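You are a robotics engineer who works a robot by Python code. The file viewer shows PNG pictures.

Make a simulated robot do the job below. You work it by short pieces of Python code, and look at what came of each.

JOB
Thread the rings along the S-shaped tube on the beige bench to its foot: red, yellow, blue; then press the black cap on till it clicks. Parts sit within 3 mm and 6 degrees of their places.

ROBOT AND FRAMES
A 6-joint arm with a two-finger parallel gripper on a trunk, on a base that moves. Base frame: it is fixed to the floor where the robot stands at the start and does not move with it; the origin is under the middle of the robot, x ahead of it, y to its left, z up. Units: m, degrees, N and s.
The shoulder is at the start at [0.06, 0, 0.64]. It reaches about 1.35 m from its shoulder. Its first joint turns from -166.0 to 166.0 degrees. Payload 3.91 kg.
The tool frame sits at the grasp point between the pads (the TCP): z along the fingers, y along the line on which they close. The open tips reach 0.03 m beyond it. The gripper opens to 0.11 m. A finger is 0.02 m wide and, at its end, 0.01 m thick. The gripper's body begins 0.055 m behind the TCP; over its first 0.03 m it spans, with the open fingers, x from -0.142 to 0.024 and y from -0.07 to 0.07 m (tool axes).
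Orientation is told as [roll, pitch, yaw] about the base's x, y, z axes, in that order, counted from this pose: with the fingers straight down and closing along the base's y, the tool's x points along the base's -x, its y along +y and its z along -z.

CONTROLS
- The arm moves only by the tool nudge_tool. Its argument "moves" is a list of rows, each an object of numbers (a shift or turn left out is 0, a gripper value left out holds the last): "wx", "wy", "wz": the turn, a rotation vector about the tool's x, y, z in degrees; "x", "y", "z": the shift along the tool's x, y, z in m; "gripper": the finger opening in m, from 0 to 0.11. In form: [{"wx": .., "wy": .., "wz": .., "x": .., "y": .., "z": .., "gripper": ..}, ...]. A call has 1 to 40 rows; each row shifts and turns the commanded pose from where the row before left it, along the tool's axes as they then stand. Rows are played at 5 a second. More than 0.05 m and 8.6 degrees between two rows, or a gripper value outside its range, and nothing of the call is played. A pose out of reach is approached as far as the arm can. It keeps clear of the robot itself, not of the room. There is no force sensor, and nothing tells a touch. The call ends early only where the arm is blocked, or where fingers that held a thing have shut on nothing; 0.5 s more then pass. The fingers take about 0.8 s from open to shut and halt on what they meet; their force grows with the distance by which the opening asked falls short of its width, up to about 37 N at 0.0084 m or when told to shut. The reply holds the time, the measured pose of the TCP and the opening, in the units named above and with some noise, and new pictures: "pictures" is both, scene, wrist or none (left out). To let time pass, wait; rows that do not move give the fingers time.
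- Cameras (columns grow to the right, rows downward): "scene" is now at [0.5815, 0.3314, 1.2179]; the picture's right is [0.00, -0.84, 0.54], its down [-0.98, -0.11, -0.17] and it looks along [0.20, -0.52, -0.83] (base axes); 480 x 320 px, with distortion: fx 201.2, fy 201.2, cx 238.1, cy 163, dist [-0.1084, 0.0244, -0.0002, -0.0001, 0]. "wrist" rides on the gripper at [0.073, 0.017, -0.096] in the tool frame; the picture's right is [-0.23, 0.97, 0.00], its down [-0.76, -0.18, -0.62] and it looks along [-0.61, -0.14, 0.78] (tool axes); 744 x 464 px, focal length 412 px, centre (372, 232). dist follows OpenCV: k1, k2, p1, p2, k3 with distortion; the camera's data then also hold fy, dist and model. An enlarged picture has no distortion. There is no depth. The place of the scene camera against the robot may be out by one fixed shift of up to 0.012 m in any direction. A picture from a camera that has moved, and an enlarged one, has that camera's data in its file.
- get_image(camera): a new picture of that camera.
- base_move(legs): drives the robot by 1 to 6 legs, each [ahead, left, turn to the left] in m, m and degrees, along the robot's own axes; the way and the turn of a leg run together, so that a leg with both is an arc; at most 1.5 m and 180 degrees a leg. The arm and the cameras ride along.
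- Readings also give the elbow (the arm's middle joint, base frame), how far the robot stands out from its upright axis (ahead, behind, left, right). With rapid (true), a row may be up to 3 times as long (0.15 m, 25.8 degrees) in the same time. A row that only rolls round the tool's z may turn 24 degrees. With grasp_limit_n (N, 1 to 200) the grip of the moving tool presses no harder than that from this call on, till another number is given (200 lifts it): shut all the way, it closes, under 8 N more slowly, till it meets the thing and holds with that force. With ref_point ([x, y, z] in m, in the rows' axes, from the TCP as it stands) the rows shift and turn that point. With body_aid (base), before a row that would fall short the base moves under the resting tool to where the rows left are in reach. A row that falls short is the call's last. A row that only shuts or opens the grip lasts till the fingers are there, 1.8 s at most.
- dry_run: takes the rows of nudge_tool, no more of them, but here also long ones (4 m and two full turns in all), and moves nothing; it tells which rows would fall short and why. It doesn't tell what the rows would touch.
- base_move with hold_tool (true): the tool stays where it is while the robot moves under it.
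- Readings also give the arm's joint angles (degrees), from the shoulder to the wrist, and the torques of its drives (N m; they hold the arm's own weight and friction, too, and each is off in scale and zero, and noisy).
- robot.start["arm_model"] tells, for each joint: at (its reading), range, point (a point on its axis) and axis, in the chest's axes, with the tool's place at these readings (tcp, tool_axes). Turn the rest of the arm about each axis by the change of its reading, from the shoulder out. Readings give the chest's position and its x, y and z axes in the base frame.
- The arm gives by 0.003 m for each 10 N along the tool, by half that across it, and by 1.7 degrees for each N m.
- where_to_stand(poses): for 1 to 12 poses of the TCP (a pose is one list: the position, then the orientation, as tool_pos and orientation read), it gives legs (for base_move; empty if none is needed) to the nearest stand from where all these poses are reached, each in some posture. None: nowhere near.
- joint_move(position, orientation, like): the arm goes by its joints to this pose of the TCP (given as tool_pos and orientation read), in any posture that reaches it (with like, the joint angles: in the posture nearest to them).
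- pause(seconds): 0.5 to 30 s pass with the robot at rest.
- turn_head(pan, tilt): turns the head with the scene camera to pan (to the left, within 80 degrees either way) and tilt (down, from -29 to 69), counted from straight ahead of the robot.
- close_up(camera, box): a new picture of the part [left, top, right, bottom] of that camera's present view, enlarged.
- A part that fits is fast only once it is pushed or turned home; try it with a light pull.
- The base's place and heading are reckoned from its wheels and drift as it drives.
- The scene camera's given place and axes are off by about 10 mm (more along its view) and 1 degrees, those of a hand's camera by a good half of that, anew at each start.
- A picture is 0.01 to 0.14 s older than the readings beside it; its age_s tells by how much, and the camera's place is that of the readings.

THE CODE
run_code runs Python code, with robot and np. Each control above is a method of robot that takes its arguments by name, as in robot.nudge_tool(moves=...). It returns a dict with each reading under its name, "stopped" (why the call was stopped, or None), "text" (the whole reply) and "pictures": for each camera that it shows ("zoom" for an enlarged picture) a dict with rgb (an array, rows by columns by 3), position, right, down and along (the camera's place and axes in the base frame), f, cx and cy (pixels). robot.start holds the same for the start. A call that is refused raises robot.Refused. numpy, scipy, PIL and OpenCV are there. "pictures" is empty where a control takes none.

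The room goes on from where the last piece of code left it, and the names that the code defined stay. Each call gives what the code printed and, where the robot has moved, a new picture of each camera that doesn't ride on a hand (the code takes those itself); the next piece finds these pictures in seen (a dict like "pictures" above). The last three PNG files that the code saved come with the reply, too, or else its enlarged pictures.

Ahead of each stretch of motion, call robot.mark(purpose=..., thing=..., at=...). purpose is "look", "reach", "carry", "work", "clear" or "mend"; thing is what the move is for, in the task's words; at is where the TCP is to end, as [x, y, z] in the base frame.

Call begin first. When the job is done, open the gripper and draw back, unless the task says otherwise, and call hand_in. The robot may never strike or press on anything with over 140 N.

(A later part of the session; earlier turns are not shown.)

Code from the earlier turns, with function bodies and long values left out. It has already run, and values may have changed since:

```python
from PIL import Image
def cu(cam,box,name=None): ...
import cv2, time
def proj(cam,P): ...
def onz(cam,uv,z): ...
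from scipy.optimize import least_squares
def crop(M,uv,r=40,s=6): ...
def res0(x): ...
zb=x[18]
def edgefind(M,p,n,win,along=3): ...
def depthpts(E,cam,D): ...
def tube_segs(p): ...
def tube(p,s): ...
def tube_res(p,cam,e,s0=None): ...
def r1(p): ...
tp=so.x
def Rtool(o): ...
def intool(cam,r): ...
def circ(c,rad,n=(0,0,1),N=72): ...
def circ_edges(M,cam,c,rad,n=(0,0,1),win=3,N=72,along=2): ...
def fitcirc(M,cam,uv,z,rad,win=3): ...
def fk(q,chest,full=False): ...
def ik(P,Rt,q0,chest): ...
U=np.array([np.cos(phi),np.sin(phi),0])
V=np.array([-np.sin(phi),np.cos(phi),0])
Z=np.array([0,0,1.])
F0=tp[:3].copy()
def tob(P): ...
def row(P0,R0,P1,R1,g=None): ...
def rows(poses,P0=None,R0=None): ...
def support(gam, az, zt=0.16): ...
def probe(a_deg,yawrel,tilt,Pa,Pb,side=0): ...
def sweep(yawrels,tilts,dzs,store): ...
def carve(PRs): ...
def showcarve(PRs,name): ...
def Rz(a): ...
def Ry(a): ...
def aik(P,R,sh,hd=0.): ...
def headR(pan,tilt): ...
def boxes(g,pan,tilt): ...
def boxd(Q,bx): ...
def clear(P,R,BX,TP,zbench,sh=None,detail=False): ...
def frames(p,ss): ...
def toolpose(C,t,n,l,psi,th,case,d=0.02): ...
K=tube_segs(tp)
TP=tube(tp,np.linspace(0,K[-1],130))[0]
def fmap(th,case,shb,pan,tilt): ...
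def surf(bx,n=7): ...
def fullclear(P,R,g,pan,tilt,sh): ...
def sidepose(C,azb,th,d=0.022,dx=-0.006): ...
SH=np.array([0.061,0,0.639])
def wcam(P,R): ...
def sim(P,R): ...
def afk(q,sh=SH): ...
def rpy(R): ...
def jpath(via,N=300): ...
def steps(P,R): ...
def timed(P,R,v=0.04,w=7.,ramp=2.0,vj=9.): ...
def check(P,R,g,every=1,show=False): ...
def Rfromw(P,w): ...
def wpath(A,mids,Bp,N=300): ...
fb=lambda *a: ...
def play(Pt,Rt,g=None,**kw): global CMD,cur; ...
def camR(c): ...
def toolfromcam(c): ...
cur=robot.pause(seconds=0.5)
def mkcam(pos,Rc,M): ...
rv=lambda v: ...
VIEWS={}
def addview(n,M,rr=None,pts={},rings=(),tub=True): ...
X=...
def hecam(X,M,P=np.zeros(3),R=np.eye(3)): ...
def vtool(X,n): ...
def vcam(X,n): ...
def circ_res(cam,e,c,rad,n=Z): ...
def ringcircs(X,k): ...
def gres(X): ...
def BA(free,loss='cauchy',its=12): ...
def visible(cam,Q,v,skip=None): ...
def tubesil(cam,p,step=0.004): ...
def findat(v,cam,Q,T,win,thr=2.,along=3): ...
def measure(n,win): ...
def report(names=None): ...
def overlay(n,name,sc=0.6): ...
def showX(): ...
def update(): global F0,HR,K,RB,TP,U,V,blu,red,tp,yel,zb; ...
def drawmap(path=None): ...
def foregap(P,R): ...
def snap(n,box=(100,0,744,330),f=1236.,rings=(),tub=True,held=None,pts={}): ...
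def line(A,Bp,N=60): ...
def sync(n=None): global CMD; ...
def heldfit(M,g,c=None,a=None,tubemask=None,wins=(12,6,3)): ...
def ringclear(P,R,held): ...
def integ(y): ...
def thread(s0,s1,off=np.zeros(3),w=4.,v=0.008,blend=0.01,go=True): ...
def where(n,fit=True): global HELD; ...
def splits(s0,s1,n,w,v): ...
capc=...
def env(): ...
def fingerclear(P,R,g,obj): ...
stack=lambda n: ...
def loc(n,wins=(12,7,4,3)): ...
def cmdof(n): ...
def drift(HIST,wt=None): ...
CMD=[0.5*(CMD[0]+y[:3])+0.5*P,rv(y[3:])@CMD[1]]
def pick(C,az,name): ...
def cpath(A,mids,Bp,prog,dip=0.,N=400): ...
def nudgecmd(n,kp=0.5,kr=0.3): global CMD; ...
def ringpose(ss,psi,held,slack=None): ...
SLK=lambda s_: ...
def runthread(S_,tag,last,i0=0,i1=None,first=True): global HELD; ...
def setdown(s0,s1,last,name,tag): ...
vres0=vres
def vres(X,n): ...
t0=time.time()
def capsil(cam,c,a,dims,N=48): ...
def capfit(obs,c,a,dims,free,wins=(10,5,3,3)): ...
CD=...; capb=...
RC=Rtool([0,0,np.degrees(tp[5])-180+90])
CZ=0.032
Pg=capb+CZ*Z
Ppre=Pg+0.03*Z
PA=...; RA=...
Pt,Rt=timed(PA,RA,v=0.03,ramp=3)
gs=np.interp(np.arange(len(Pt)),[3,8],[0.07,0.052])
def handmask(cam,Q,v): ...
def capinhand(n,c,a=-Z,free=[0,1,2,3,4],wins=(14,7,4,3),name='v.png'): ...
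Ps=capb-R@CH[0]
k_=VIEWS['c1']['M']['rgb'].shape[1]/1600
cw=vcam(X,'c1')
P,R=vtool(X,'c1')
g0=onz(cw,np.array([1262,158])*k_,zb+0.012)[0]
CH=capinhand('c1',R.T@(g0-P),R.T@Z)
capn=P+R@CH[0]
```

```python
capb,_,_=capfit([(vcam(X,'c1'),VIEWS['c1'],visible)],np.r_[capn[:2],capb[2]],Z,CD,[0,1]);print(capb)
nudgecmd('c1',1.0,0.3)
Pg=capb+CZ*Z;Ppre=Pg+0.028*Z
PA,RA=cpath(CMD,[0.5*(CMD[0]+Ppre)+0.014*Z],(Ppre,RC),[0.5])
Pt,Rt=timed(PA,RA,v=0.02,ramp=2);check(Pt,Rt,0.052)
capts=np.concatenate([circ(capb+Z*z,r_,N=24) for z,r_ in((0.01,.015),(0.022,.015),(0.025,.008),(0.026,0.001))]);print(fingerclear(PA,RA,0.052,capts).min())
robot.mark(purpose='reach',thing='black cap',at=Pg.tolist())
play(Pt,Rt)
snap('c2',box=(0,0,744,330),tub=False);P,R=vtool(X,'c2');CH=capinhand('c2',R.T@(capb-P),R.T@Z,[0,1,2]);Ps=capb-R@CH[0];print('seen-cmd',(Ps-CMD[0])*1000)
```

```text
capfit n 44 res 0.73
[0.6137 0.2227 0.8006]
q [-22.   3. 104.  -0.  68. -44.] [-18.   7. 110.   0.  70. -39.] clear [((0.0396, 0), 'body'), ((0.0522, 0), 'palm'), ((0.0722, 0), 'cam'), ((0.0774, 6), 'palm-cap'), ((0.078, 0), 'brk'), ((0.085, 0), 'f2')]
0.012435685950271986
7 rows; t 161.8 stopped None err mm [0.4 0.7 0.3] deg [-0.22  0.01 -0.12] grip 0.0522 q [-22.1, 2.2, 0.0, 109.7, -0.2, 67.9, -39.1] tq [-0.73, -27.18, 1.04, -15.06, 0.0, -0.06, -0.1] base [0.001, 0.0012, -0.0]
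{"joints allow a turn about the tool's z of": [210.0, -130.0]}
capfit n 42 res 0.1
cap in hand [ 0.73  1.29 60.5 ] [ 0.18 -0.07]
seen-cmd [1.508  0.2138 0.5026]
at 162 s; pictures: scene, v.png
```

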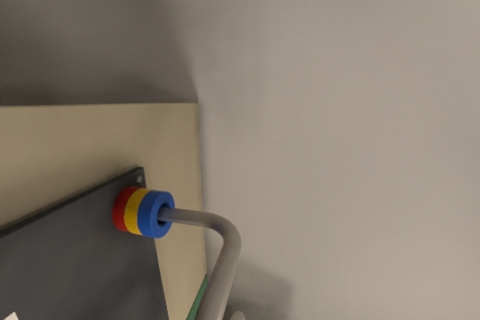

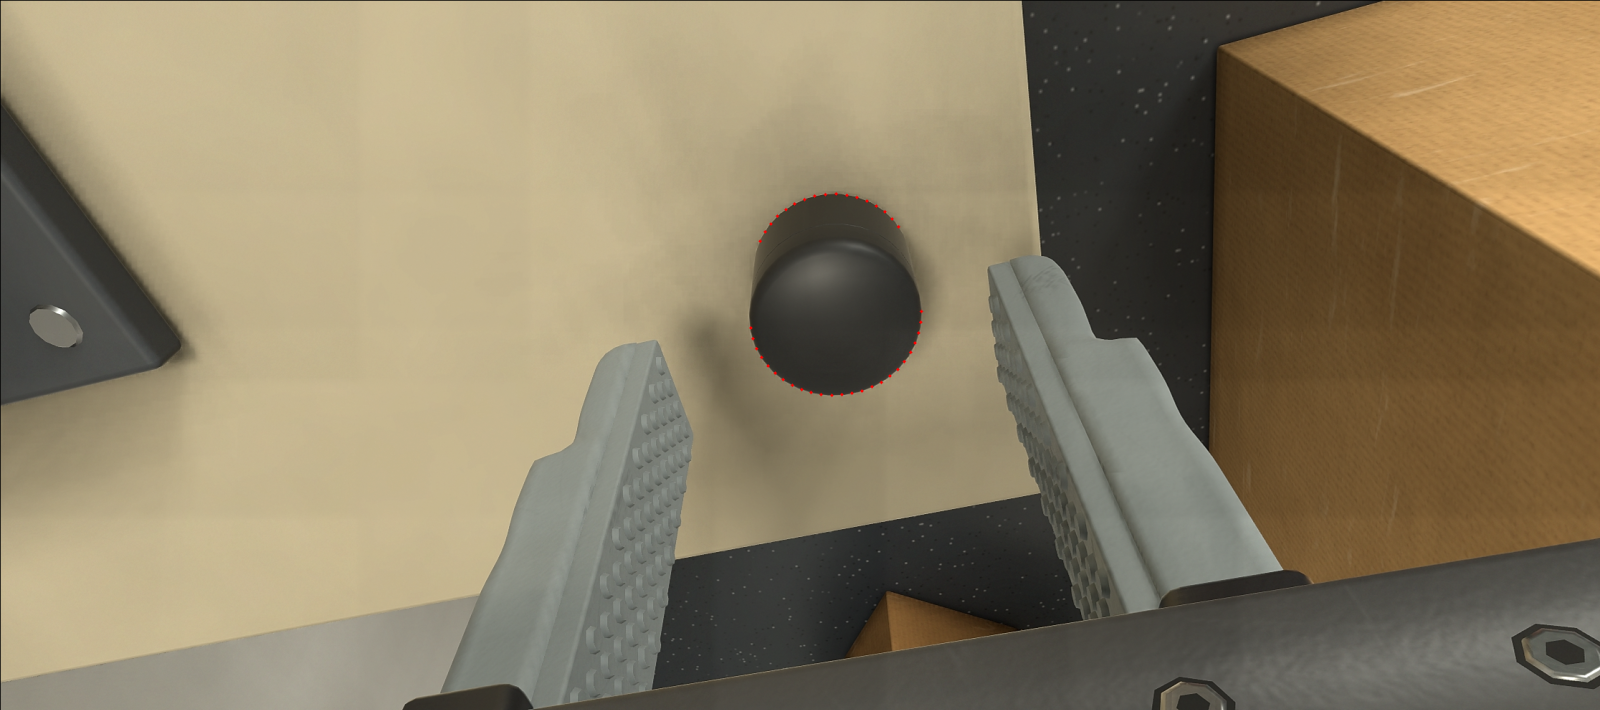

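```python
CMD=[Ps,CMD[1]];Pg=capb+0.0325*Z
Pt,Rt=timed(*line(CMD,(Pg,RC)),v=0.01,ramp=2);Pt=np.r_[Pt,[Pg,Pg]];Rt=np.r_[Rt,[RC,RC]]
robot.mark(purpose='reach',thing='black cap',at=Pg.tolist())
play(Pt,Rt,[None]*(len(Pt)-1)+[0.0],grasp_limit_n=200)
snap('c3',box=(0,0,744,330),tub=False);CH=capinhand('c3',np.array([0,0,0.0325]))
TIP=tube(tp,K[-1])[0][0];print(TIP)
Pc=TIP+0.012*Z-RC@CH[0]
PA,RA=cpath(CMD,[CMD[0]+0.04*Z,fb(-0.285,0.02,0.16),fb(-0.225,-0.09,0.255),fb(-0.16,-0.205,0.268)],(Pc,RC),[0.1,0.3,0.6,0.9])
Pt,Rt=timed(PA,RA,v=0.035,ramp=3);check(Pt,Rt,0.03,1,True)
print(np.array([np.linalg.norm(circ(p+RC@CH[0],0.015,N=16)[:,None]-TP,axis=-1).min()-0.008 for p in Pt]).round(3))
print(robot.dry_run(moves=rows(list(zip(Pt,Rt)),*CMD))['text'])
Image.fromarray(np.hstack([sim(Pc,RC),sim(Pc+0.02*Z,RC)])).save('cap.png')
```

```text
7 rows; t 164.0 stopped None err mm [-2.2 -0.5  0.1] deg [ 0.    0.   -0.12] grip 0.0285 q [-22.0, 3.0, 0.0, 111.9, -0.1, 65.0, -39.2] tq [-1.12, -25.43, 1.19, -15.36, -0.02, -0.16, 0.0] base [0.001, 0.0012, -0.0]
{"joints allow a turn about the tool's z of": [210.0, -130.0]}
capfit n 32 res 0.12
cap in hand [-0.34 -0.   33.52] [-1.4 -0.2]
[ 0.6118 -0.112   1.0125]
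0 [-0.299  0.055  0.029] [-22.   3. 111.   0.  65. -39.] [(0.0557, 'palm-cap'), (0.0857, 'body-cap')]
1 [-0.299  0.055  0.046] [-22.   3. 110.   0.  67. -39.] [(0.073, 'palm-cap'), (0.0904, 'body')]
2 [-0.298  0.053  0.075] [-22.   2. 108.   0.  70. -39.] [(0.0921, 'body'), (0.097, 'palm')]
3 [-0.295  0.045  0.108] [-21.   1. 106.   0.  74. -40.] [(0.0943, 'palm'), (0.0999, 'body')]
4 [-0.29   0.032  0.14 ] [-20.  -0. 103.   0.  77. -41.] [(0.0977, 'palm'), (0.1127, 'body')]
5 [-0.282  0.014  0.169] [-18.  -1. 102.   0.  80. -43.] [(0.1067, 'palm'), (0.1069, 'f2')]
6 [-0.272 -0.006  0.194] [-16.  -2. 100.   0.  83. -45.] [(0.0947, 'f2'), (0.1197, 'palm')]
7 [-0.259 -0.03   0.217] [-13.  -3.  98.   0.  85. -48.] [(0.0883, 'f2'), (0.1279, 'f1')]
8 [-0.245 -0.055  0.236] [-10.  -4.  97.   0.  87. -51.] [(0.0884, 'f2'), (0.1231, 'f1')]
9 [-0.23  -0.082  0.251] [ -7.  -4.  95.   0.  88. -54.] [(0.0922, 'f2'), (0.1207, 'f1')]
10 [-0.214 -0.11   0.263] [ -4.  -4.  94.   0.  90. -57.] [(0.0994, 'f2'), (0.1221, 'f1')]
11 [-0.197 -0.14   0.272] [ -0.  -4.  93.   0.  91. -61.] [(0.0953, 'f2'), (0.1151, 'f1')]
12 [-0.18  -0.17   0.275] [  3.  -4.  93.   0.  91. -65.] [(0.0681, 'f2'), (0.0855, 'f1')]
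13 [-0.163 -0.199  0.27 ] [  7.  -4.  93.   0.  90. -68.] [(0.0427, 'f2'), (0.0556, 'f1')]
14 [-0.15  -0.223  0.259] [ 10.  -3.  94.   0.  89. -71.] [(0.023, 'f2'), (0.0316, 'f1')]
15 [-0.142 -0.236  0.251] [ 11.  -3.  95.   0.  88. -72.] [(0.0168, 'f2'), (0.0197, 'f1')]
16 [-0.14  -0.24   0.248] [ 12.  -3.  95.   0.  88. -73.] [(0.0158, 'f1'), (0.0158, 'f2')]
q [-22.  -4.  93.   0.  65. -73.] [ 12.   3. 111.   0.  91. -39.] clear [((0.0158, 16), 'f1'), ((0.0158, 16), 'f2'), ((0.0557, 0), 'palm-cap'), ((0.0857, 0), 'body-cap'), ((0.0901, 0), 'body'), ((0.0931, 0), 'palm-bench')]
[0.207 0.197 0.18  0.16  0.141 0.124 0.11  0.101 0.097 0.098 0.104 0.1   0.07  0.041 0.019 0.012 0.013]
every row is in reach
at 164 s; pictures: scene, v.png, cap.png
```

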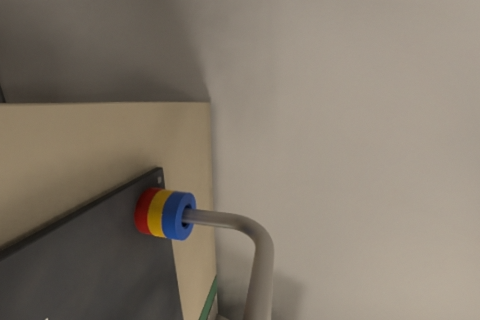

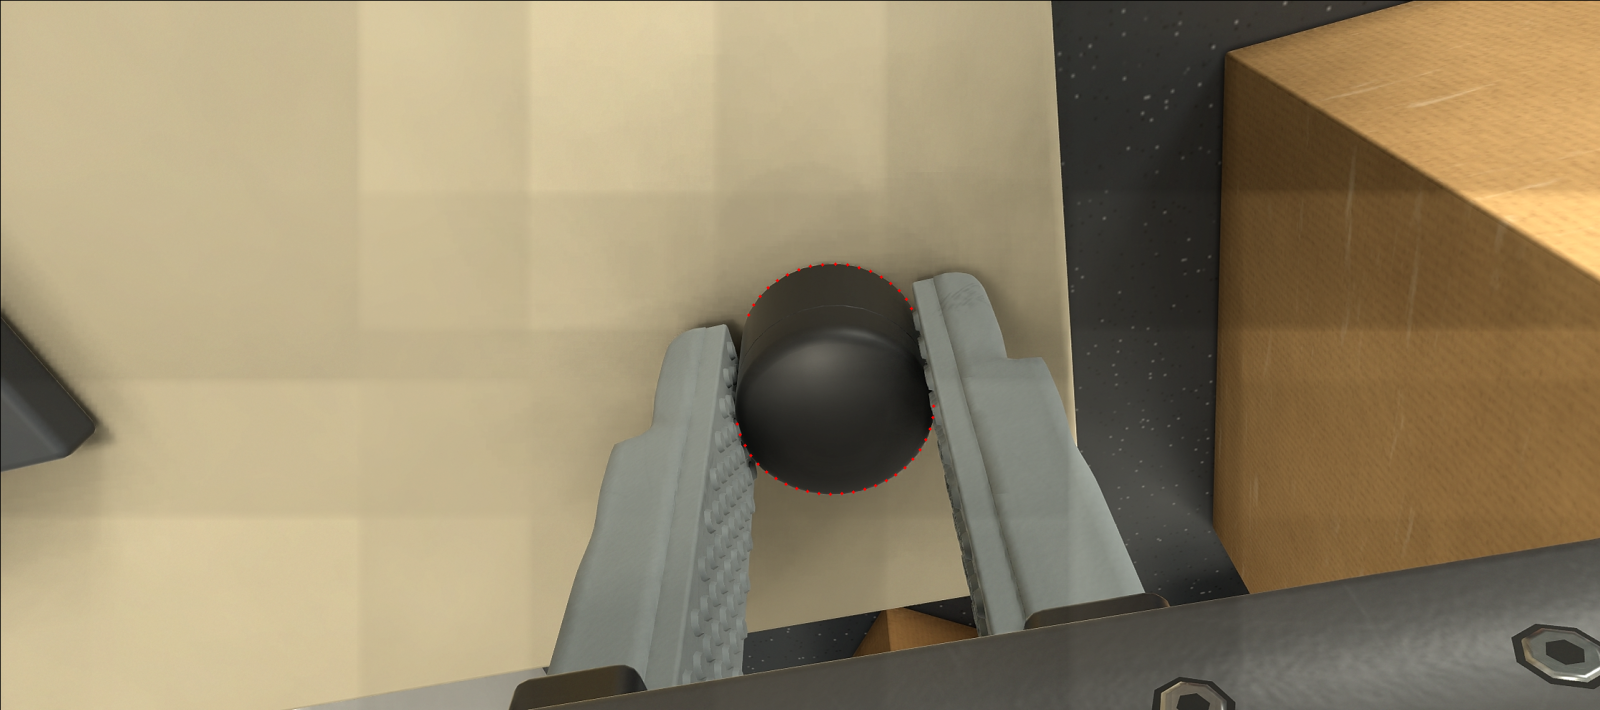

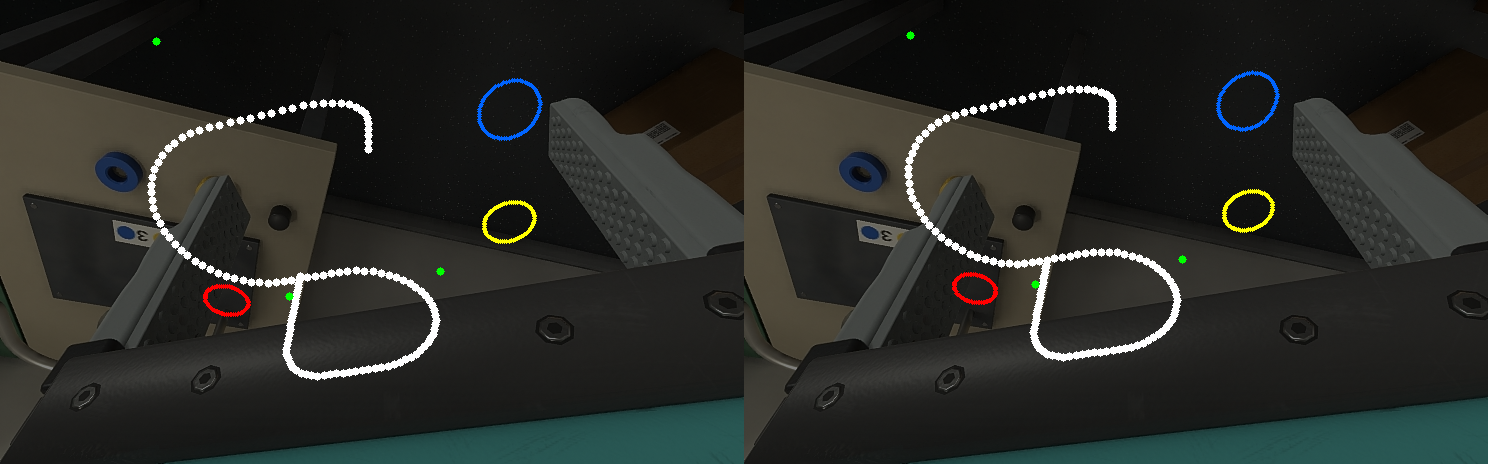

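```python
CH=capinhand('c3',np.array([0,0,0.0325]),-Z,[0,1,2],name=None)
Pc=TIP+0.014*Z-RC@CH[0]
PA,RA=cpath(CMD,[CMD[0]+0.04*Z,fb(-0.285,0.02,0.16),fb(-0.225,-0.09,0.255),fb(-0.16,-0.205,0.272)],(Pc,RC),[0.1,0.3,0.6,0.9])
Pt,Rt=timed(PA,RA,v=0.035,ramp=4)
robot.mark(purpose='carry',thing='black cap',at=Pc.tolist())
play(Pt,Rt)
def capwhere(n,name='v.png'):
    snap(n,box=(100,20,600,330),f=1648.);v=VIEWS[n];v['held']=(CH[0]-0.011*Z,Z)
    for win in(18,10,5,3):
        measure(n,win);BA(['v'+n])
    report([n]);P,R=vtool(X,n);c,a=capinhand(n,CH[0],-Z,[0,1,2],name=name)
    print('cap rim - tip, mm',((P+R@c-TIP)*1000).round(2),'seen-cmd',((P-CMD[0])*1000).round(2),'tilt',np.degrees(R[:2,2]).round(2));return P,R,c
P,R,c=capwhere('c4')
```

```text
capfit n 32 res 0.14
cap in hand [-0.33  0.01 33.16] [0. 0.]
18 rows; t 168.8 stopped None err mm [-1.6 -0.7 -0.7] deg [ 0.    0.   -0.12] grip 0.0285 q [11.6, -3.5, 0.0, 95.0, 0.0, 88.3, -72.9] tq [-0.68, -22.26, 1.07, -15.52, -0.12, -0.2, -0.05] base [0.001, 0.0012, -0.0]
{"joints allow a turn about the tool's z of": [240.0, -100.0]}
c4 [ 0.2 -0.   0.1  0.  -0.4  0.3] tube:130/0.28
capfit n 32 res 0.41
cap in hand [-0.36  0.07 33.12] [0. 0.]
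cap rim - tip, mm [-1.44 -0.6  13.49] seen-cmd [-1.41 -0.67 -0.55] tilt [0.   0.04]
at 169 s; pictures: scene, v.png
```

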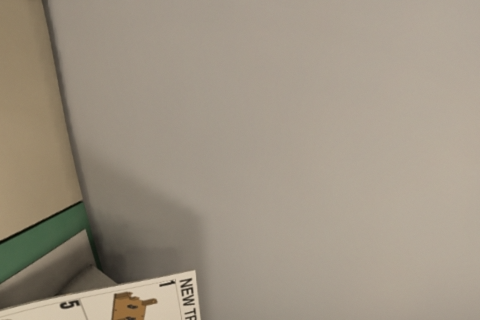

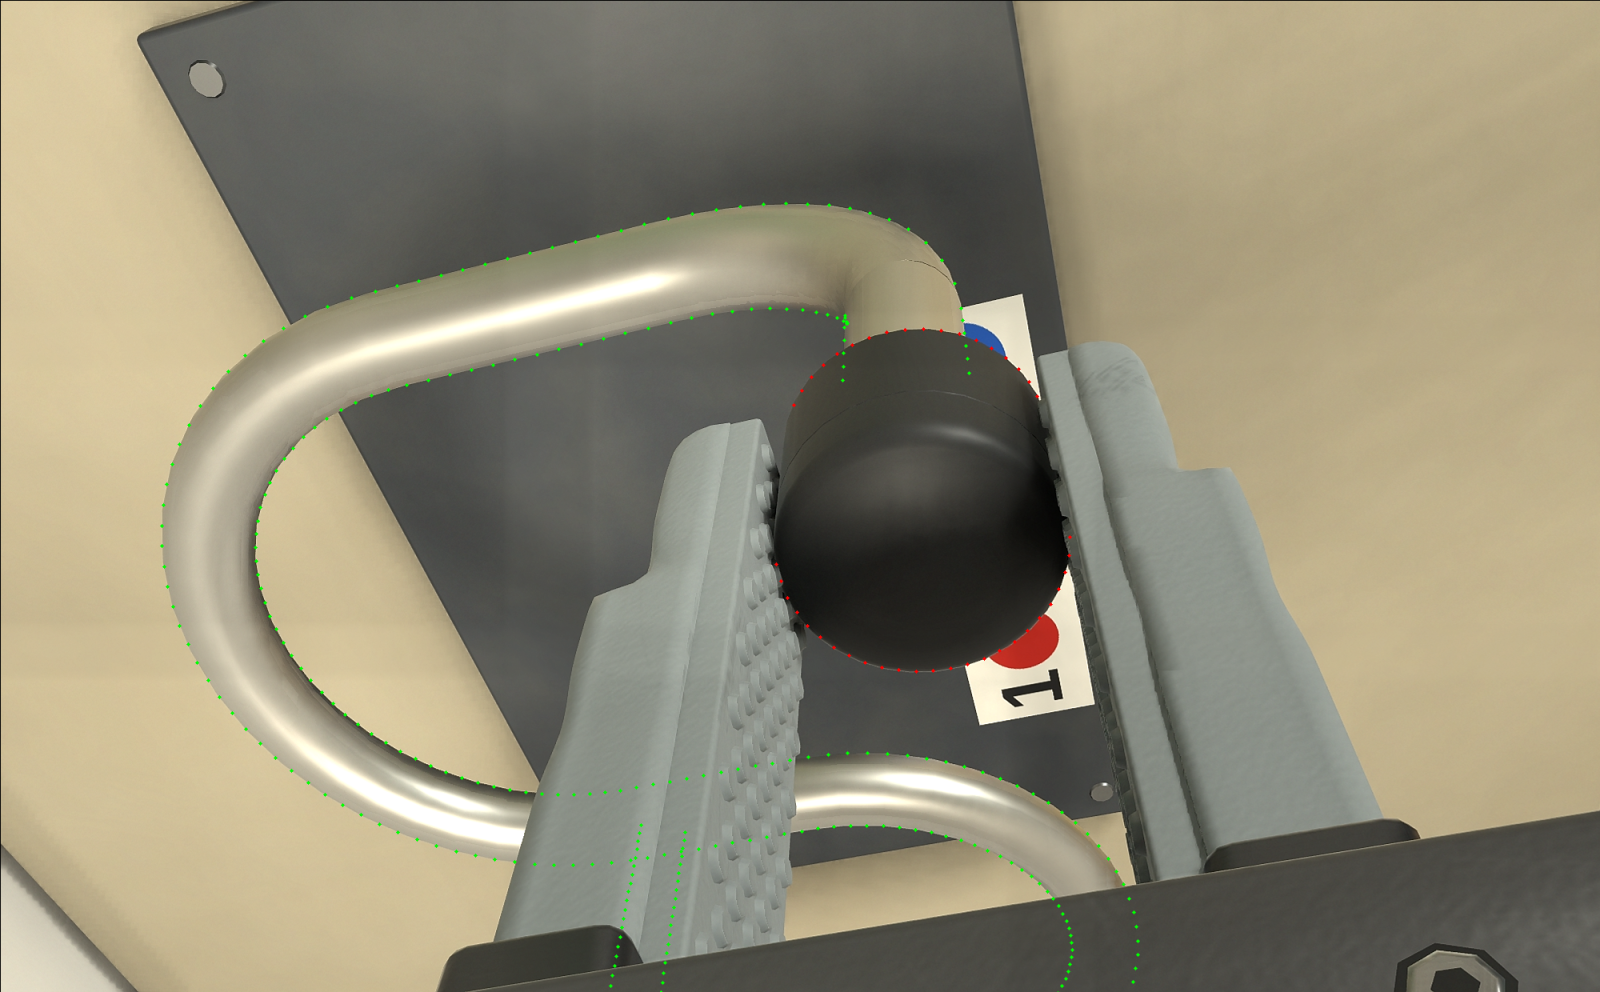

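```python
k_=VIEWS['c4']['M']['rgb'].shape[1]/1600
VIEWS['c4']['pts']={'D':(206*k_,79*k_),'B':(1102*k_,792*k_),'lab1':(1022.5*k_,294*k_),'lab3':(979.5*k_,724.5*k_)};BA(['vc4']);P,R=vtool(X,'c4');print((P+R@CH[0]-TIP)*1000)
nudgecmd('c4',1.0,0.5)
at=lambda dz:TIP+dz*Z-RC@CH[0]
Pt=np.array([0.5*(CMD[0]+at(0.010))]+[at(z) for z in(0.008,0.004,0.001,-0.002,-0.0045,-0.006)]);Rt=np.array([RC]*len(Pt))
robot.mark(purpose='work',thing='black cap onto the tube',at=at(-0.015).tolist())
play(Pt,Rt)
P,R,c=capwhere('c5')
```

```text
[-1.3555 -0.6906 13.3281]
7 rows; t 170.4 stopped None err mm [-0.4 -0.2  1.2] deg [-0.04  0.14 -0.12] grip 0.0285 q [11.5, -3.4, 0.0, 96.8, -0.1, 86.5, -72.7] tq [-0.77, -21.36, 0.72, -15.8, 0.42, -0.41, 0.12] base [0.001, 0.0012, -0.0]
{"joints allow a turn about the tool's z of": [240.0, -100.0]}
c5 [ 0.6  0.2 -0.2 -0.5  0.4  0.6] tube:115/0.29
capfit n 31 res 0.44
cap in hand [-0.37  0.06 33.15] [0. 0.]
cap rim - tip, mm [ 0.07  0.09 -4.95] seen-cmd [0.2  0.04 1.04] tilt [-0.18 -0.03]
at 170 s; pictures: scene, v.png
```

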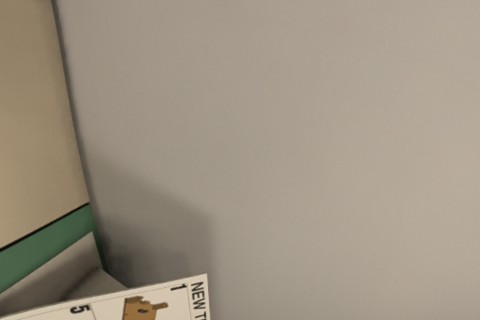

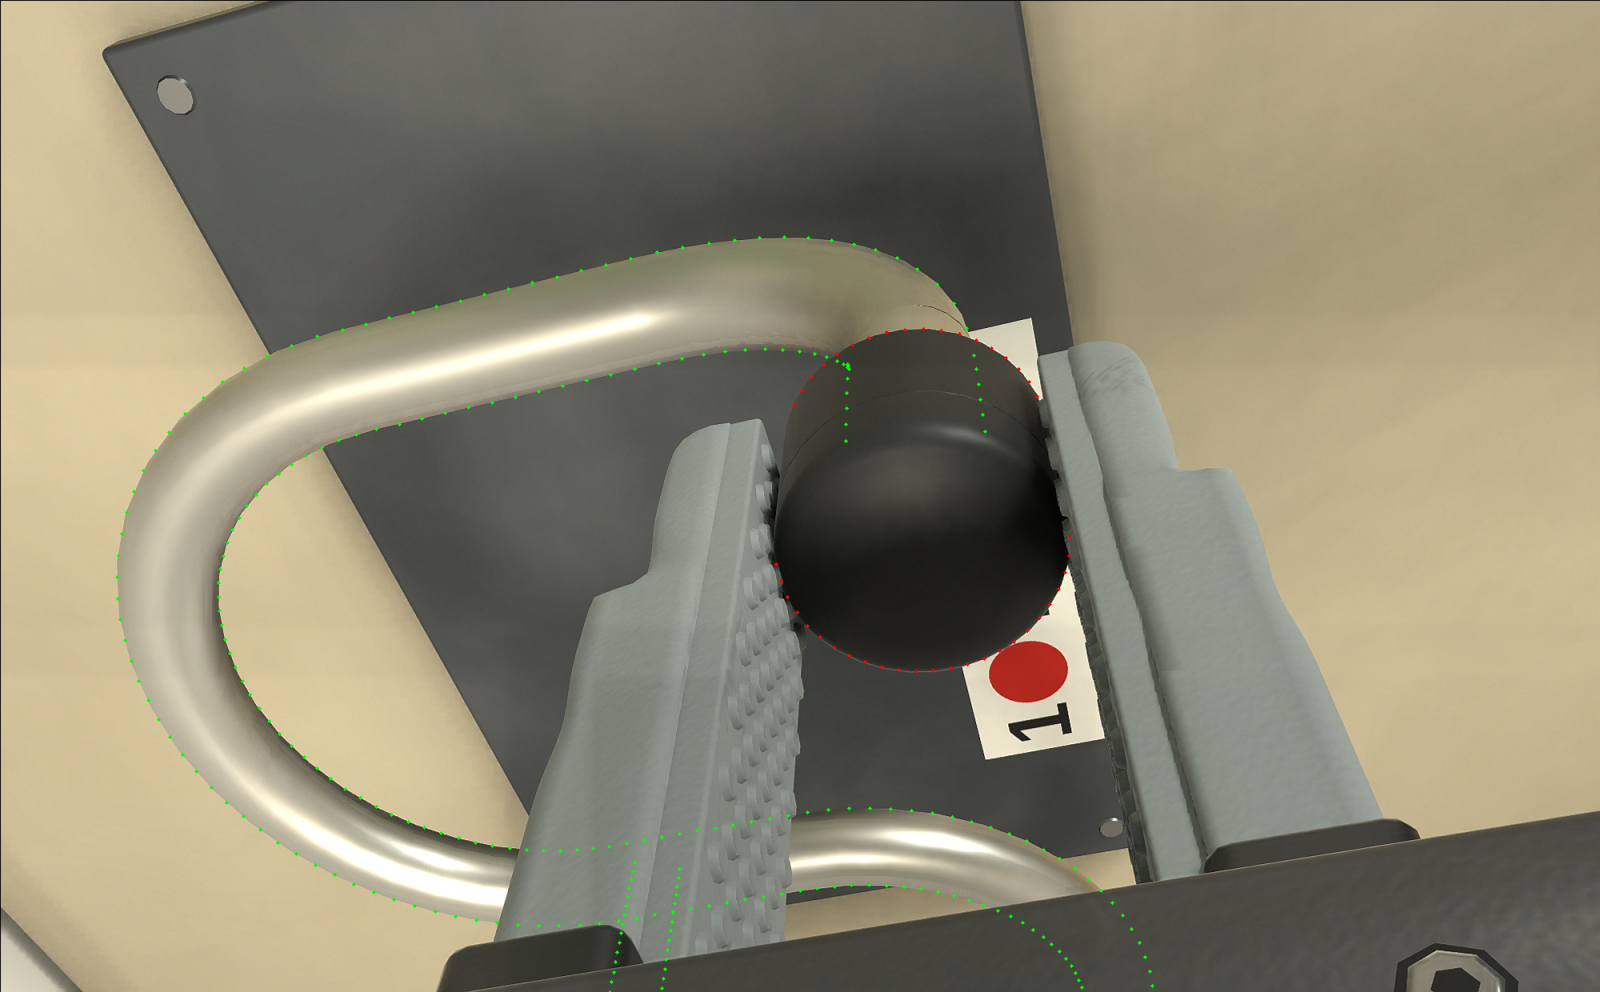

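```python
Pt=np.array([at(z) for z in(-0.009,-0.012,-0.015,-0.018,-0.021,-0.0235,-0.025,-0.025)]);Rt=np.array([RC]*len(Pt))
robot.mark(purpose='work',thing='press the black cap till it clicks',at=at(-0.015).tolist())
play(Pt,Rt);print(cur['text'])
P,R,c=capwhere('c6')
```

```text
8 rows; t 172.1 stopped None err mm [-0.8 -0.6 10.8] deg [-0.18 -0.13 -0.22] grip 0.0283 q [11.5, -3.4, 0.0, 97.8, -0.1, 85.2, -72.6] tq [-2.97, -6.29, 1.01, -2.44, 0.83, -0.11, -0.12] base [0.001, 0.0012, -0.0]
{"joints allow a turn about the tool's z of": [240.0, -100.0]}
time_s: 172.1
tool_pos: [0.6109, -0.1128, 1.0315]
orientation: [-0.2, 0.1, 61.1]
grip_width: 0.0283
joint angles: [11.5, -3.4, 0.0, 97.8, -0.1, 85.2, -72.6]
joint torques: [-2.97, -6.29, 1.01, -2.44, 0.83, -0.11, -0.12]
elbow: [0.0686, -0.0032, 1.2337]
joints allow a turn about the tool's z of: [240.0, -100.0]
robot x, y, heading: [0.001, 0.0012, -0.0]
stands out: [0.746, 0.305, 0.305, 0.305]
chest position: [0.06, 0.0003, 0.6386]
chest axes: [[1.0, -0.0001, -0.0012], [0.0001, 1.0, 0.0005], [0.0012, -0.0005, 1.0]]
head pan, tilt: [-79.9, 15.1]
c6 [ 0.4  0.4  0.8  1.1 -0.4  1.1] tube:102/0.26
capfit n 31 res 0.39
cap in hand [-0.37  0.06 33.06] [0. 0.]
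cap rim - tip, mm [ -0.28  -0.17 -13.25] seen-cmd [-0.33 -0.18 11.66] tilt [ 0.13 -0.09]
at 172 s; pictures: scene, v.png
```

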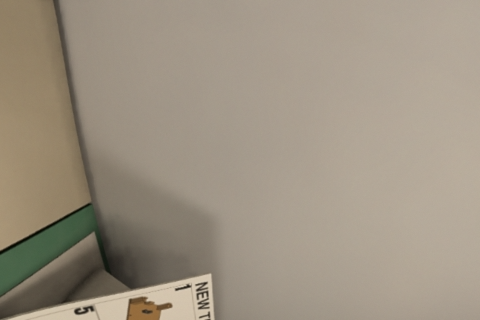

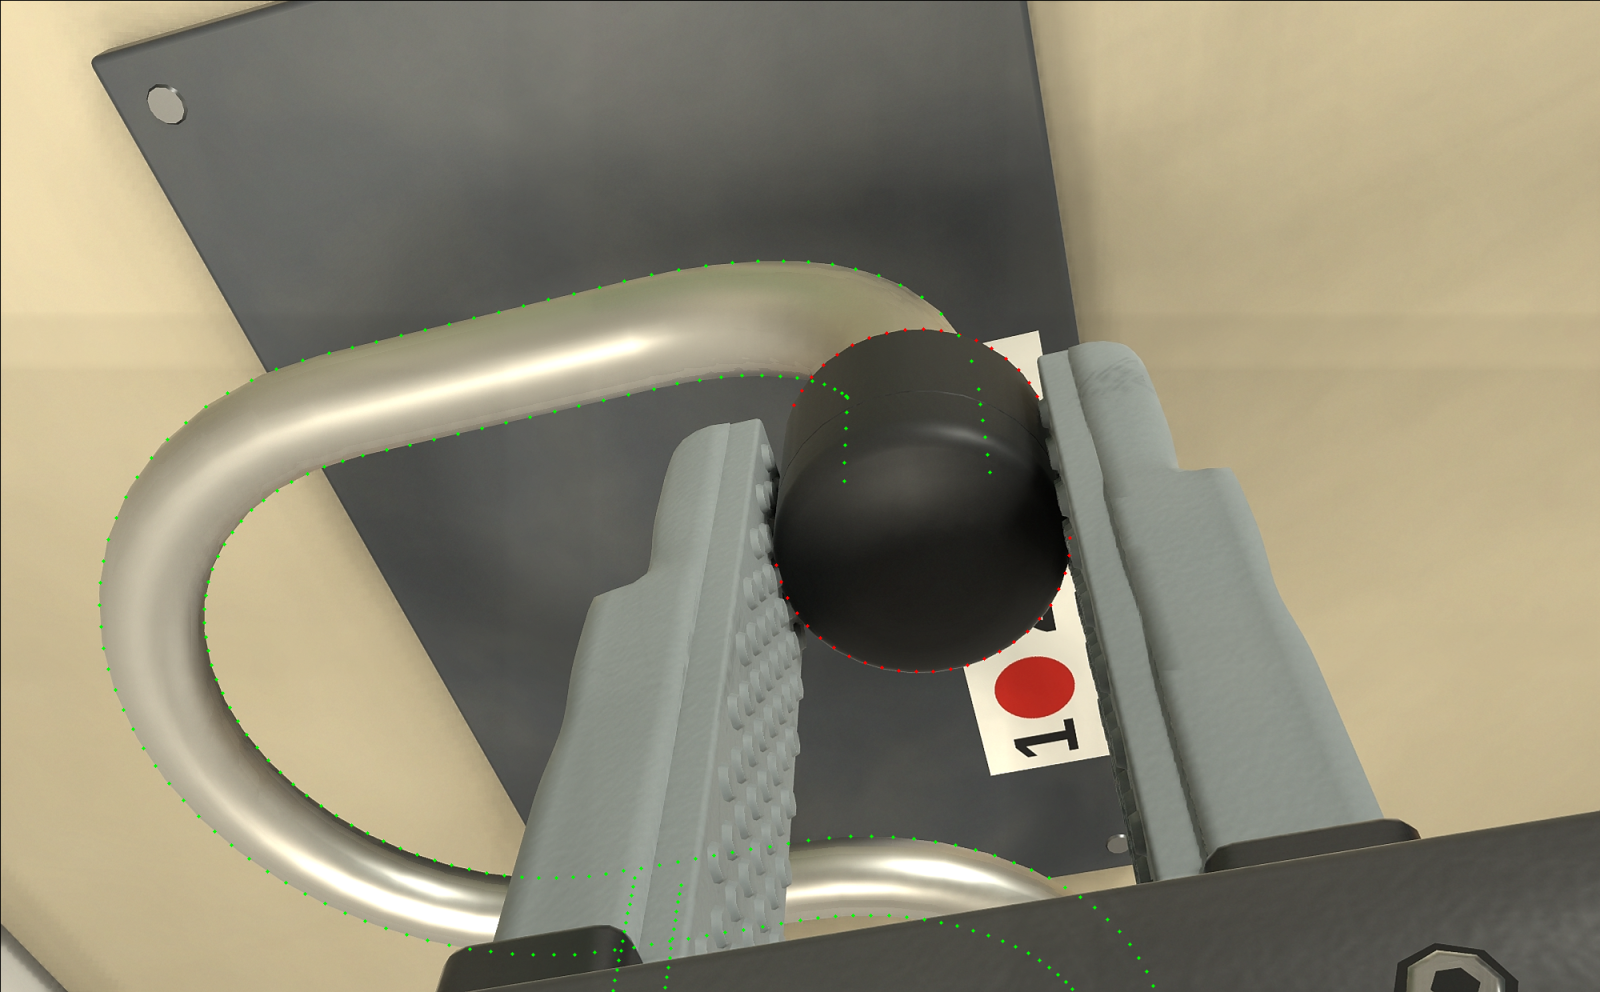

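```python
cy2=vcam(X,'y2');c_,_,_=capfit([(cy2,VIEWS['y2'],visible)],np.array([0.6829,0.1953,0.8006]),Z,CD,[0,1,2]);print(c_)
sm=np.array([(300,1098),(380,1078),(450,1033),(500,972),(527,910)],float)
print('seam height',least_squares(lambda h:circ_res(cy2,sm,c_+Z*h[0],CD[0]),[0.014],x_scale=0.001).x)
c5=vcam(X,'w5');pts=np.array([(1528,60),(1521,103),(1503,145),(1480,182)])/0.7
print('tip face z',least_squares(lambda h:circ_res(c5,pts,TIP+Z*h[0],0.0075),[0.0],x_scale=0.001).x)
im=VIEWS['w5']['M']['rgb'].copy()
for p_ in proj(c5,circ(TIP,0.0075)): cv2.circle(im,tuple(np.round(p_).astype(int)),1,(255,0,0),-1)
Image.fromarray(cv2.resize(im[:340,1900:],None,fx=2,fy=2)).save('v.png')
k_=VIEWS['c6']['M']['rgb'].shape[1]/1600
VIEWS['c6']['pts']={'D':(166*k_,104.5*k_),'lab1':(1038.5*k_,330.5*k_),'lab3':(990.5*k_,775*k_)};BA(['vc6']);P,R=vtool(X,'c6');print((P+R@c-TIP)*1000)
```

```text
capfit n 44 res 0.23
[0.6813 0.195  0.8017]
seam height [0.0145]
tip face z [-0.0002]
[ -0.1009  -0.1195 -13.7206]
at 172 s; pictures: v.png
```

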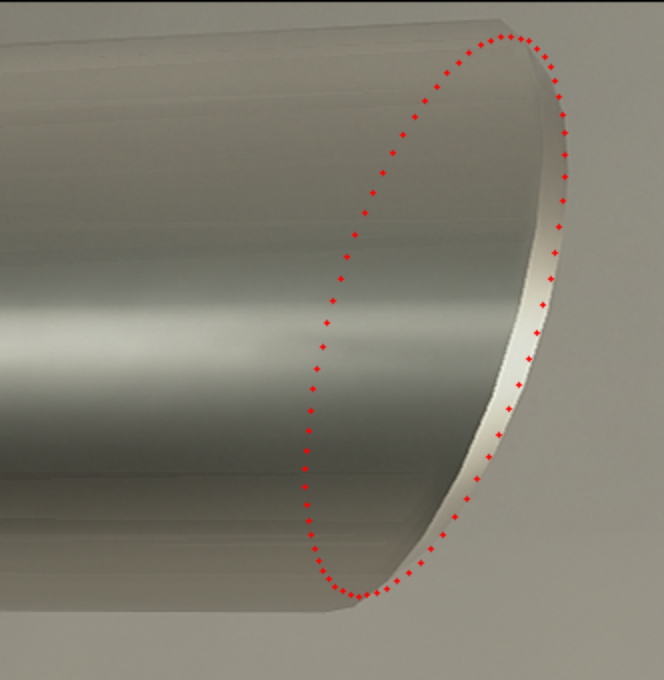

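```python
Pt=np.array([at(z) for z in(-0.028,-0.0305,-0.032,-0.032)]);Rt=np.array([RC]*len(Pt))
robot.mark(purpose='work',thing='press the black cap till it clicks',at=at(-0.0145).tolist())
play(Pt,Rt)
P,R,c=capwhere('c7')
def shift(a,b,box):
    x0,y0,x1,y1=[int(t*k_) for t in box];f=lambda n:cv2.cvtColor(VIEWS[n]['M']['rgb'][y0:y1,x0:x1],cv2.COLOR_RGB2GRAY).astype(np.float32)
    return cv2.findTransformECC(f(a),f(b),np.eye(2,3,dtype=np.float32),cv2.MOTION_TRANSLATION)[1][:,2]
def cmp(a,b): print(a,b,'tube px',shift(a,b,(650,240,930,320)),'far arc',shift(a,b,(80,450,230,750)),'screw',shift(a,b,(135,75,200,135)),'cap',shift(a,b,(820,620,950,690)))
cmp('c6','c7')
cw=vcam(X,'c7');Q=tube(tp,[K[7]])[0];print('px per mm of hand down',proj(cw,Q+0.001*Z)-proj(cw,Q))
```

```text
4 rows; t 173.0 stopped None err mm [-0.1  0.6 12.1] deg [-0.14 -0.26 -0.22] grip 0.0285 q [11.5, -3.4, 0.0, 98.4, 0.0, 84.6, -72.6] tq [-1.11, -4.18, 1.13, 0.34, 0.31, 0.1, -0.06] base [0.001, 0.0012, -0.0]
{"joints allow a turn about the tool's z of": [240.0, -100.0]}
c7 [ 0.  -0.1  0.6  0.4  0.4  0.9] tube:103/0.26
capfit n 32 res 0.38
cap in hand [ 0.33  0.04 27.34] [0. 0.]
cap rim - tip, mm [ -0.3   -0.09 -13.44] seen-cmd [-0.06  0.51 12.74] tilt [ 0.22 -0.08]
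c6 c7 tube px [-5.233 12.942] far arc [-19.8538  16.0165] screw [-15.5763   3.6538] cap [18.2864 13.1308]
px per mm of hand down [[-1.2182  3.6763]]
at 173 s; pictures: scene, v.png
```

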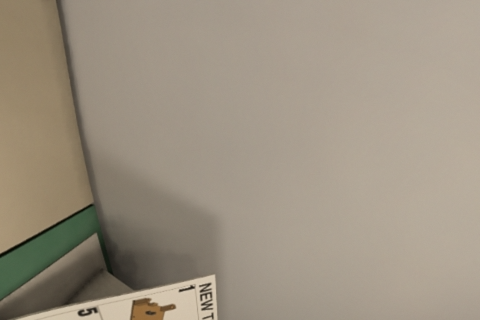

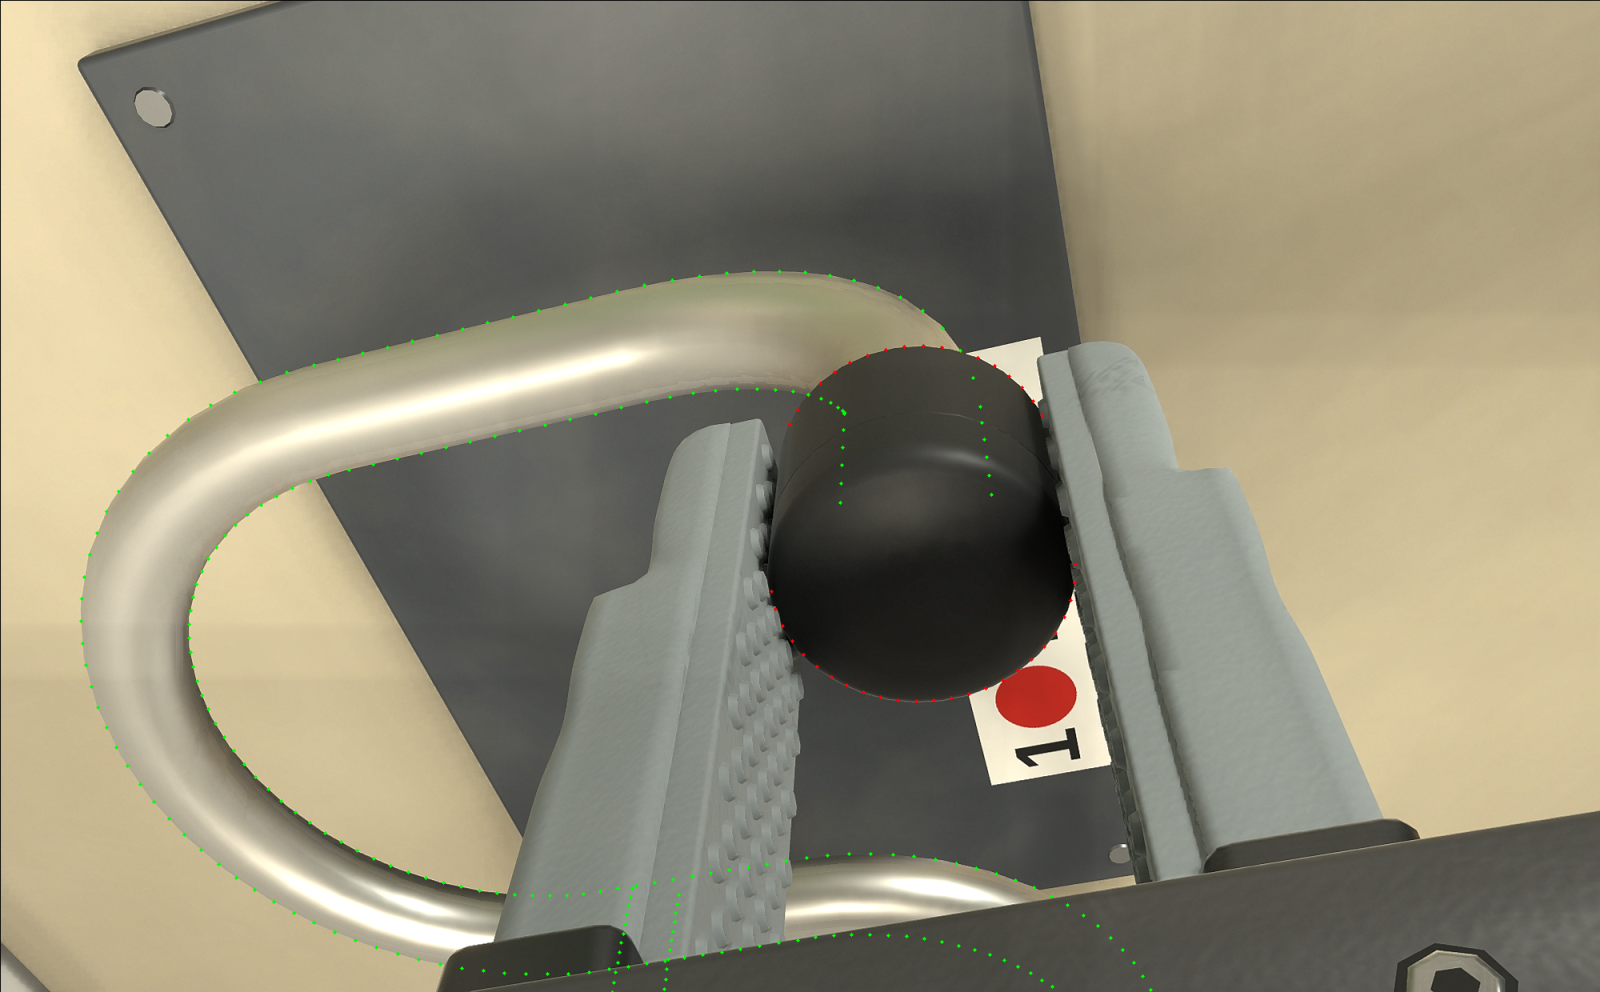

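```python
Pt=np.array([at(z) for z in(-0.028,-0.023,-0.0195,-0.0175,-0.0168,-0.0168)]);Rt=np.array([RC]*len(Pt))
robot.mark(purpose='work',thing='light pull on the black cap',at=Pt[-1].tolist())
play(Pt,Rt)
CH0=CH;CH=(c,CH[1]);P,R,c=capwhere('c8');CH=CH0;cmp('c7','c8')
```

```text
6 rows; t 174.3 stopped None err mm [ 0.   0.6 -3.1] deg [-0.14 -0.04 -0.12] grip 0.0285 q [11.5, -3.5, 0.0, 98.4, 0.0, 84.8, -72.7] tq [-0.82, -23.52, 0.66, -19.89, 0.1, -0.25, -0.09] base [0.001, 0.0012, -0.0]
{"joints allow a turn about the tool's z of": [240.0, -100.0]}
c8 [ 0.  -0.2  0.7  1.3 -0.1 -0. ] tube:104/0.25
capfit n 32 res 0.42
cap in hand [ 0.34  0.07 27.3 ] [0. 0.]
cap rim - tip, mm [ -0.31  -0.13 -13.31] seen-cmd [ 0.05  0.44 -2.37] tilt [ 0.03 -0.03]
c7 c8 tube px [-0.1511  0.5652] far arc [-2.585   1.7905] screw [-3.7908  1.5346] cap [-1.0126 -0.5648]
at 174 s; pictures: scene, v.png
```

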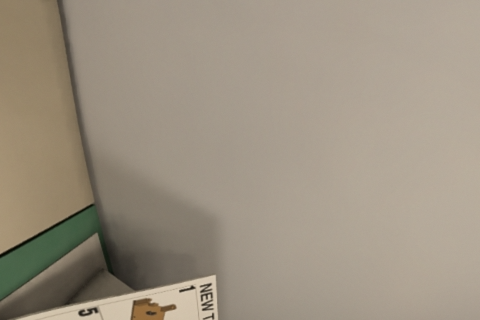

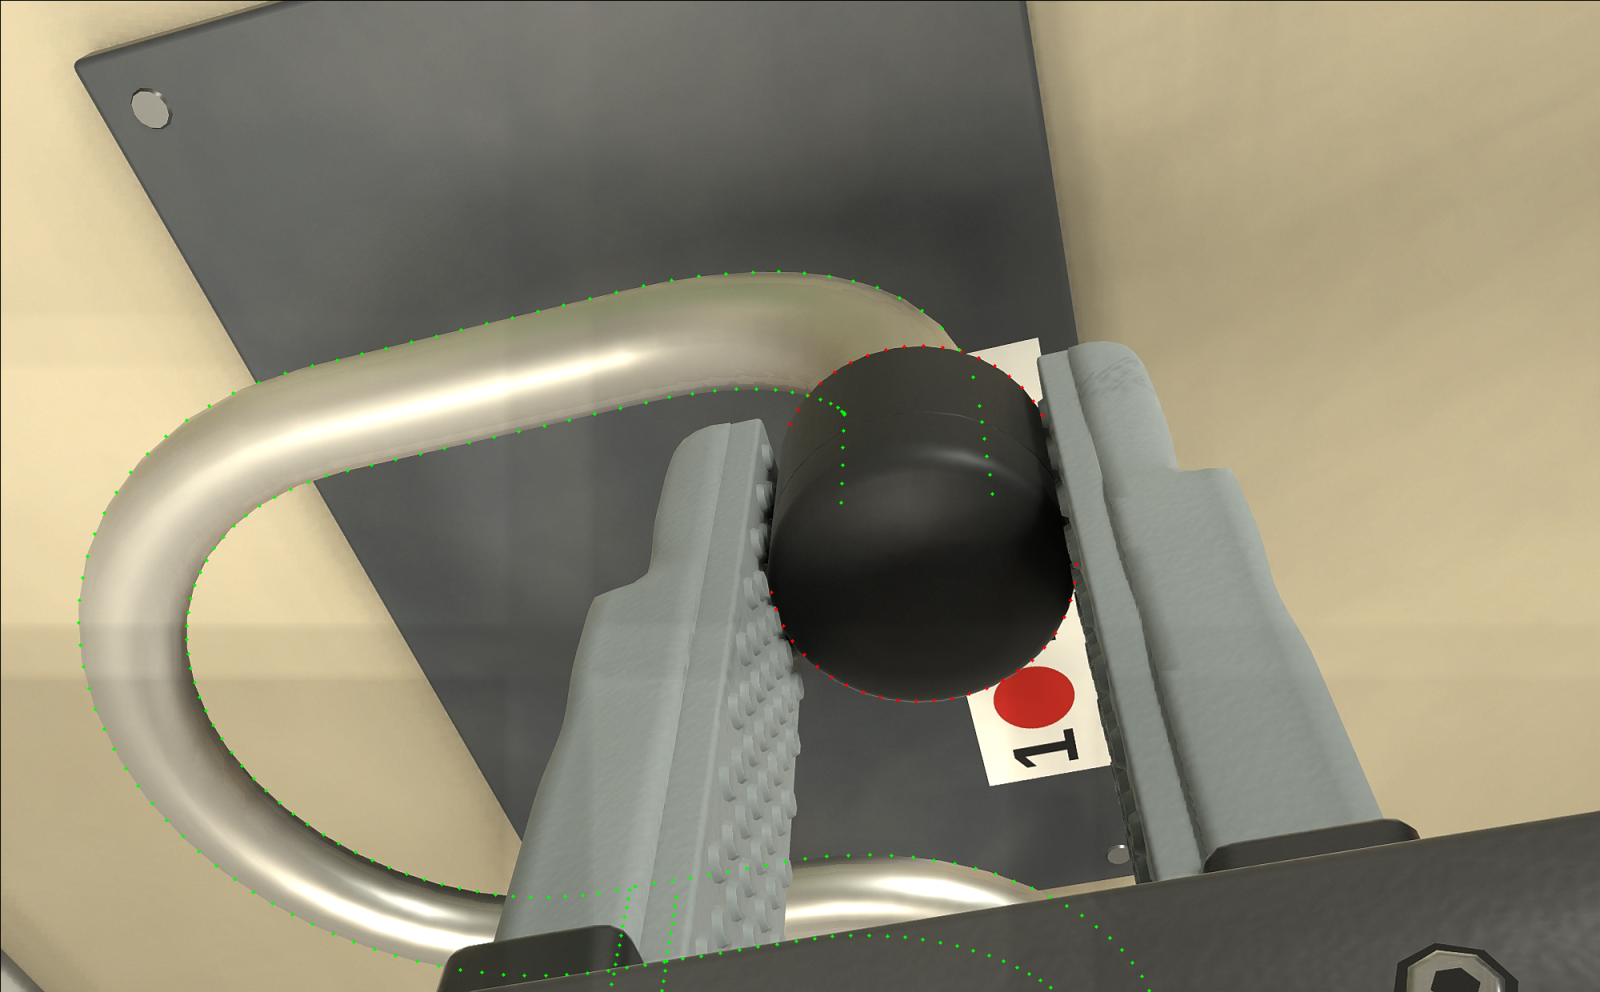

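```python
P1=at(-0.019);Pe=P1+0.12*Z-0.05*U-0.03*V
PA,RA=cpath((P1,RC),[P1+0.045*Z],(Pe,RC),[0.4]);Pt,Rt=timed(PA,RA,v=0.03,ramp=3)
Pt=np.r_[[P1,P1,P1],Pt];Rt=np.r_[[RC,RC,RC],Rt];gs=[0.06,0.06,0.06]+list(np.interp(np.arange(len(Pt)-3),[0,3],[0.075,0.11]))
check(Pt,Rt,gs)
robot.mark(purpose='clear',thing='black cap',at=Pe.tolist())
play(Pt[:2],Rt[:2],[None,0.06]);assert cur['grip_width']>0.05
play(Pt[3:],Rt[3:],gs[3:])
M=snap('f1',box=(100,0,600,330),f=1648.)
P,R=loc('f1',(18,10,5,3));cw=vcam(X,'f1')
c_,a_,_=capfit([(cw,VIEWS['f1'],lambda cam,Q,v:np.ones(len(Q),bool))],TIP-0.0135*Z,Z,CD,[0,1,2,3,4]);print('cap-tip mm',(c_-TIP)*1000,'tilt',np.degrees(np.arccos(a_[2])))
im=M['rgb'].copy()
for z in(0.0005,0.016,0.032,0.0475):
    for p_ in proj(cw,circ(F0+z*Z,0.0259,N=24)): cv2.circle(im,tuple(np.round(p_).astype(int)),1,(0,255,0),-1)
uv=proj(cw,F0+0.024*Z)[0];Image.fromarray(crop({'rgb':im},uv,130,3)).save('cap.png');Image.fromarray(cv2.resize(M['rgb'],None,fx=0.75,fy=0.75,interpolation=cv2.INTER_AREA)).save('v.png')
```

```text
q [ 11.  -7.  90.   0.  85. -74.] [ 13.  -3.  98.   0.  98. -73.] clear [((0.022, 0), 'f1'), ((0.022, 0), 'f2'), ((0.0642, 0), 'palm'), ((0.0942, 0), 'body'), ((0.1204, 0), 'neck'), ((0.1261, 0), 'head')]
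2 rows; t 175.0 stopped None err mm [0.2 0.5 0.1] deg [-0.09  0.05 -0.12] grip 0.0604 q [11.5, -3.4, 0.0, 98.3, 0.0, 85.0, -72.7] tq [-0.91, -21.25, 0.88, -16.28, -0.02, -0.1, -0.12] base [0.001, 0.0012, -0.0]
{"joints allow a turn about the tool's z of": [240.0, -100.0]}
8 rows; t 177.0 stopped None err mm [-1.3  0.4  1.2] deg [-0.09  0.05 -0.12] grip 0.1098 q [13.1, -7.5, 0.0, 89.7, 0.0, 97.7, -74.3] tq [0.0, -15.78, 0.5, -14.88, -0.08, -0.06, 0.05] base [0.001, 0.0012, -0.0]
{"joints allow a turn about the tool's z of": [240.0, -90.0]}
f1 [ 1.8 -0.1 -0.7  1.7 -0.6 -0.2] tube:185/0.21
seen-cmd [0.4 0.2 0.6] [ 0.04  0.03 -0.12]
capfit n 41 res 0.1
cap-tip mm [ -0.0642   0.0593 -14.1207] tilt 0.6739648153785949
at 177 s; pictures: scene, cap.png, v.png
```

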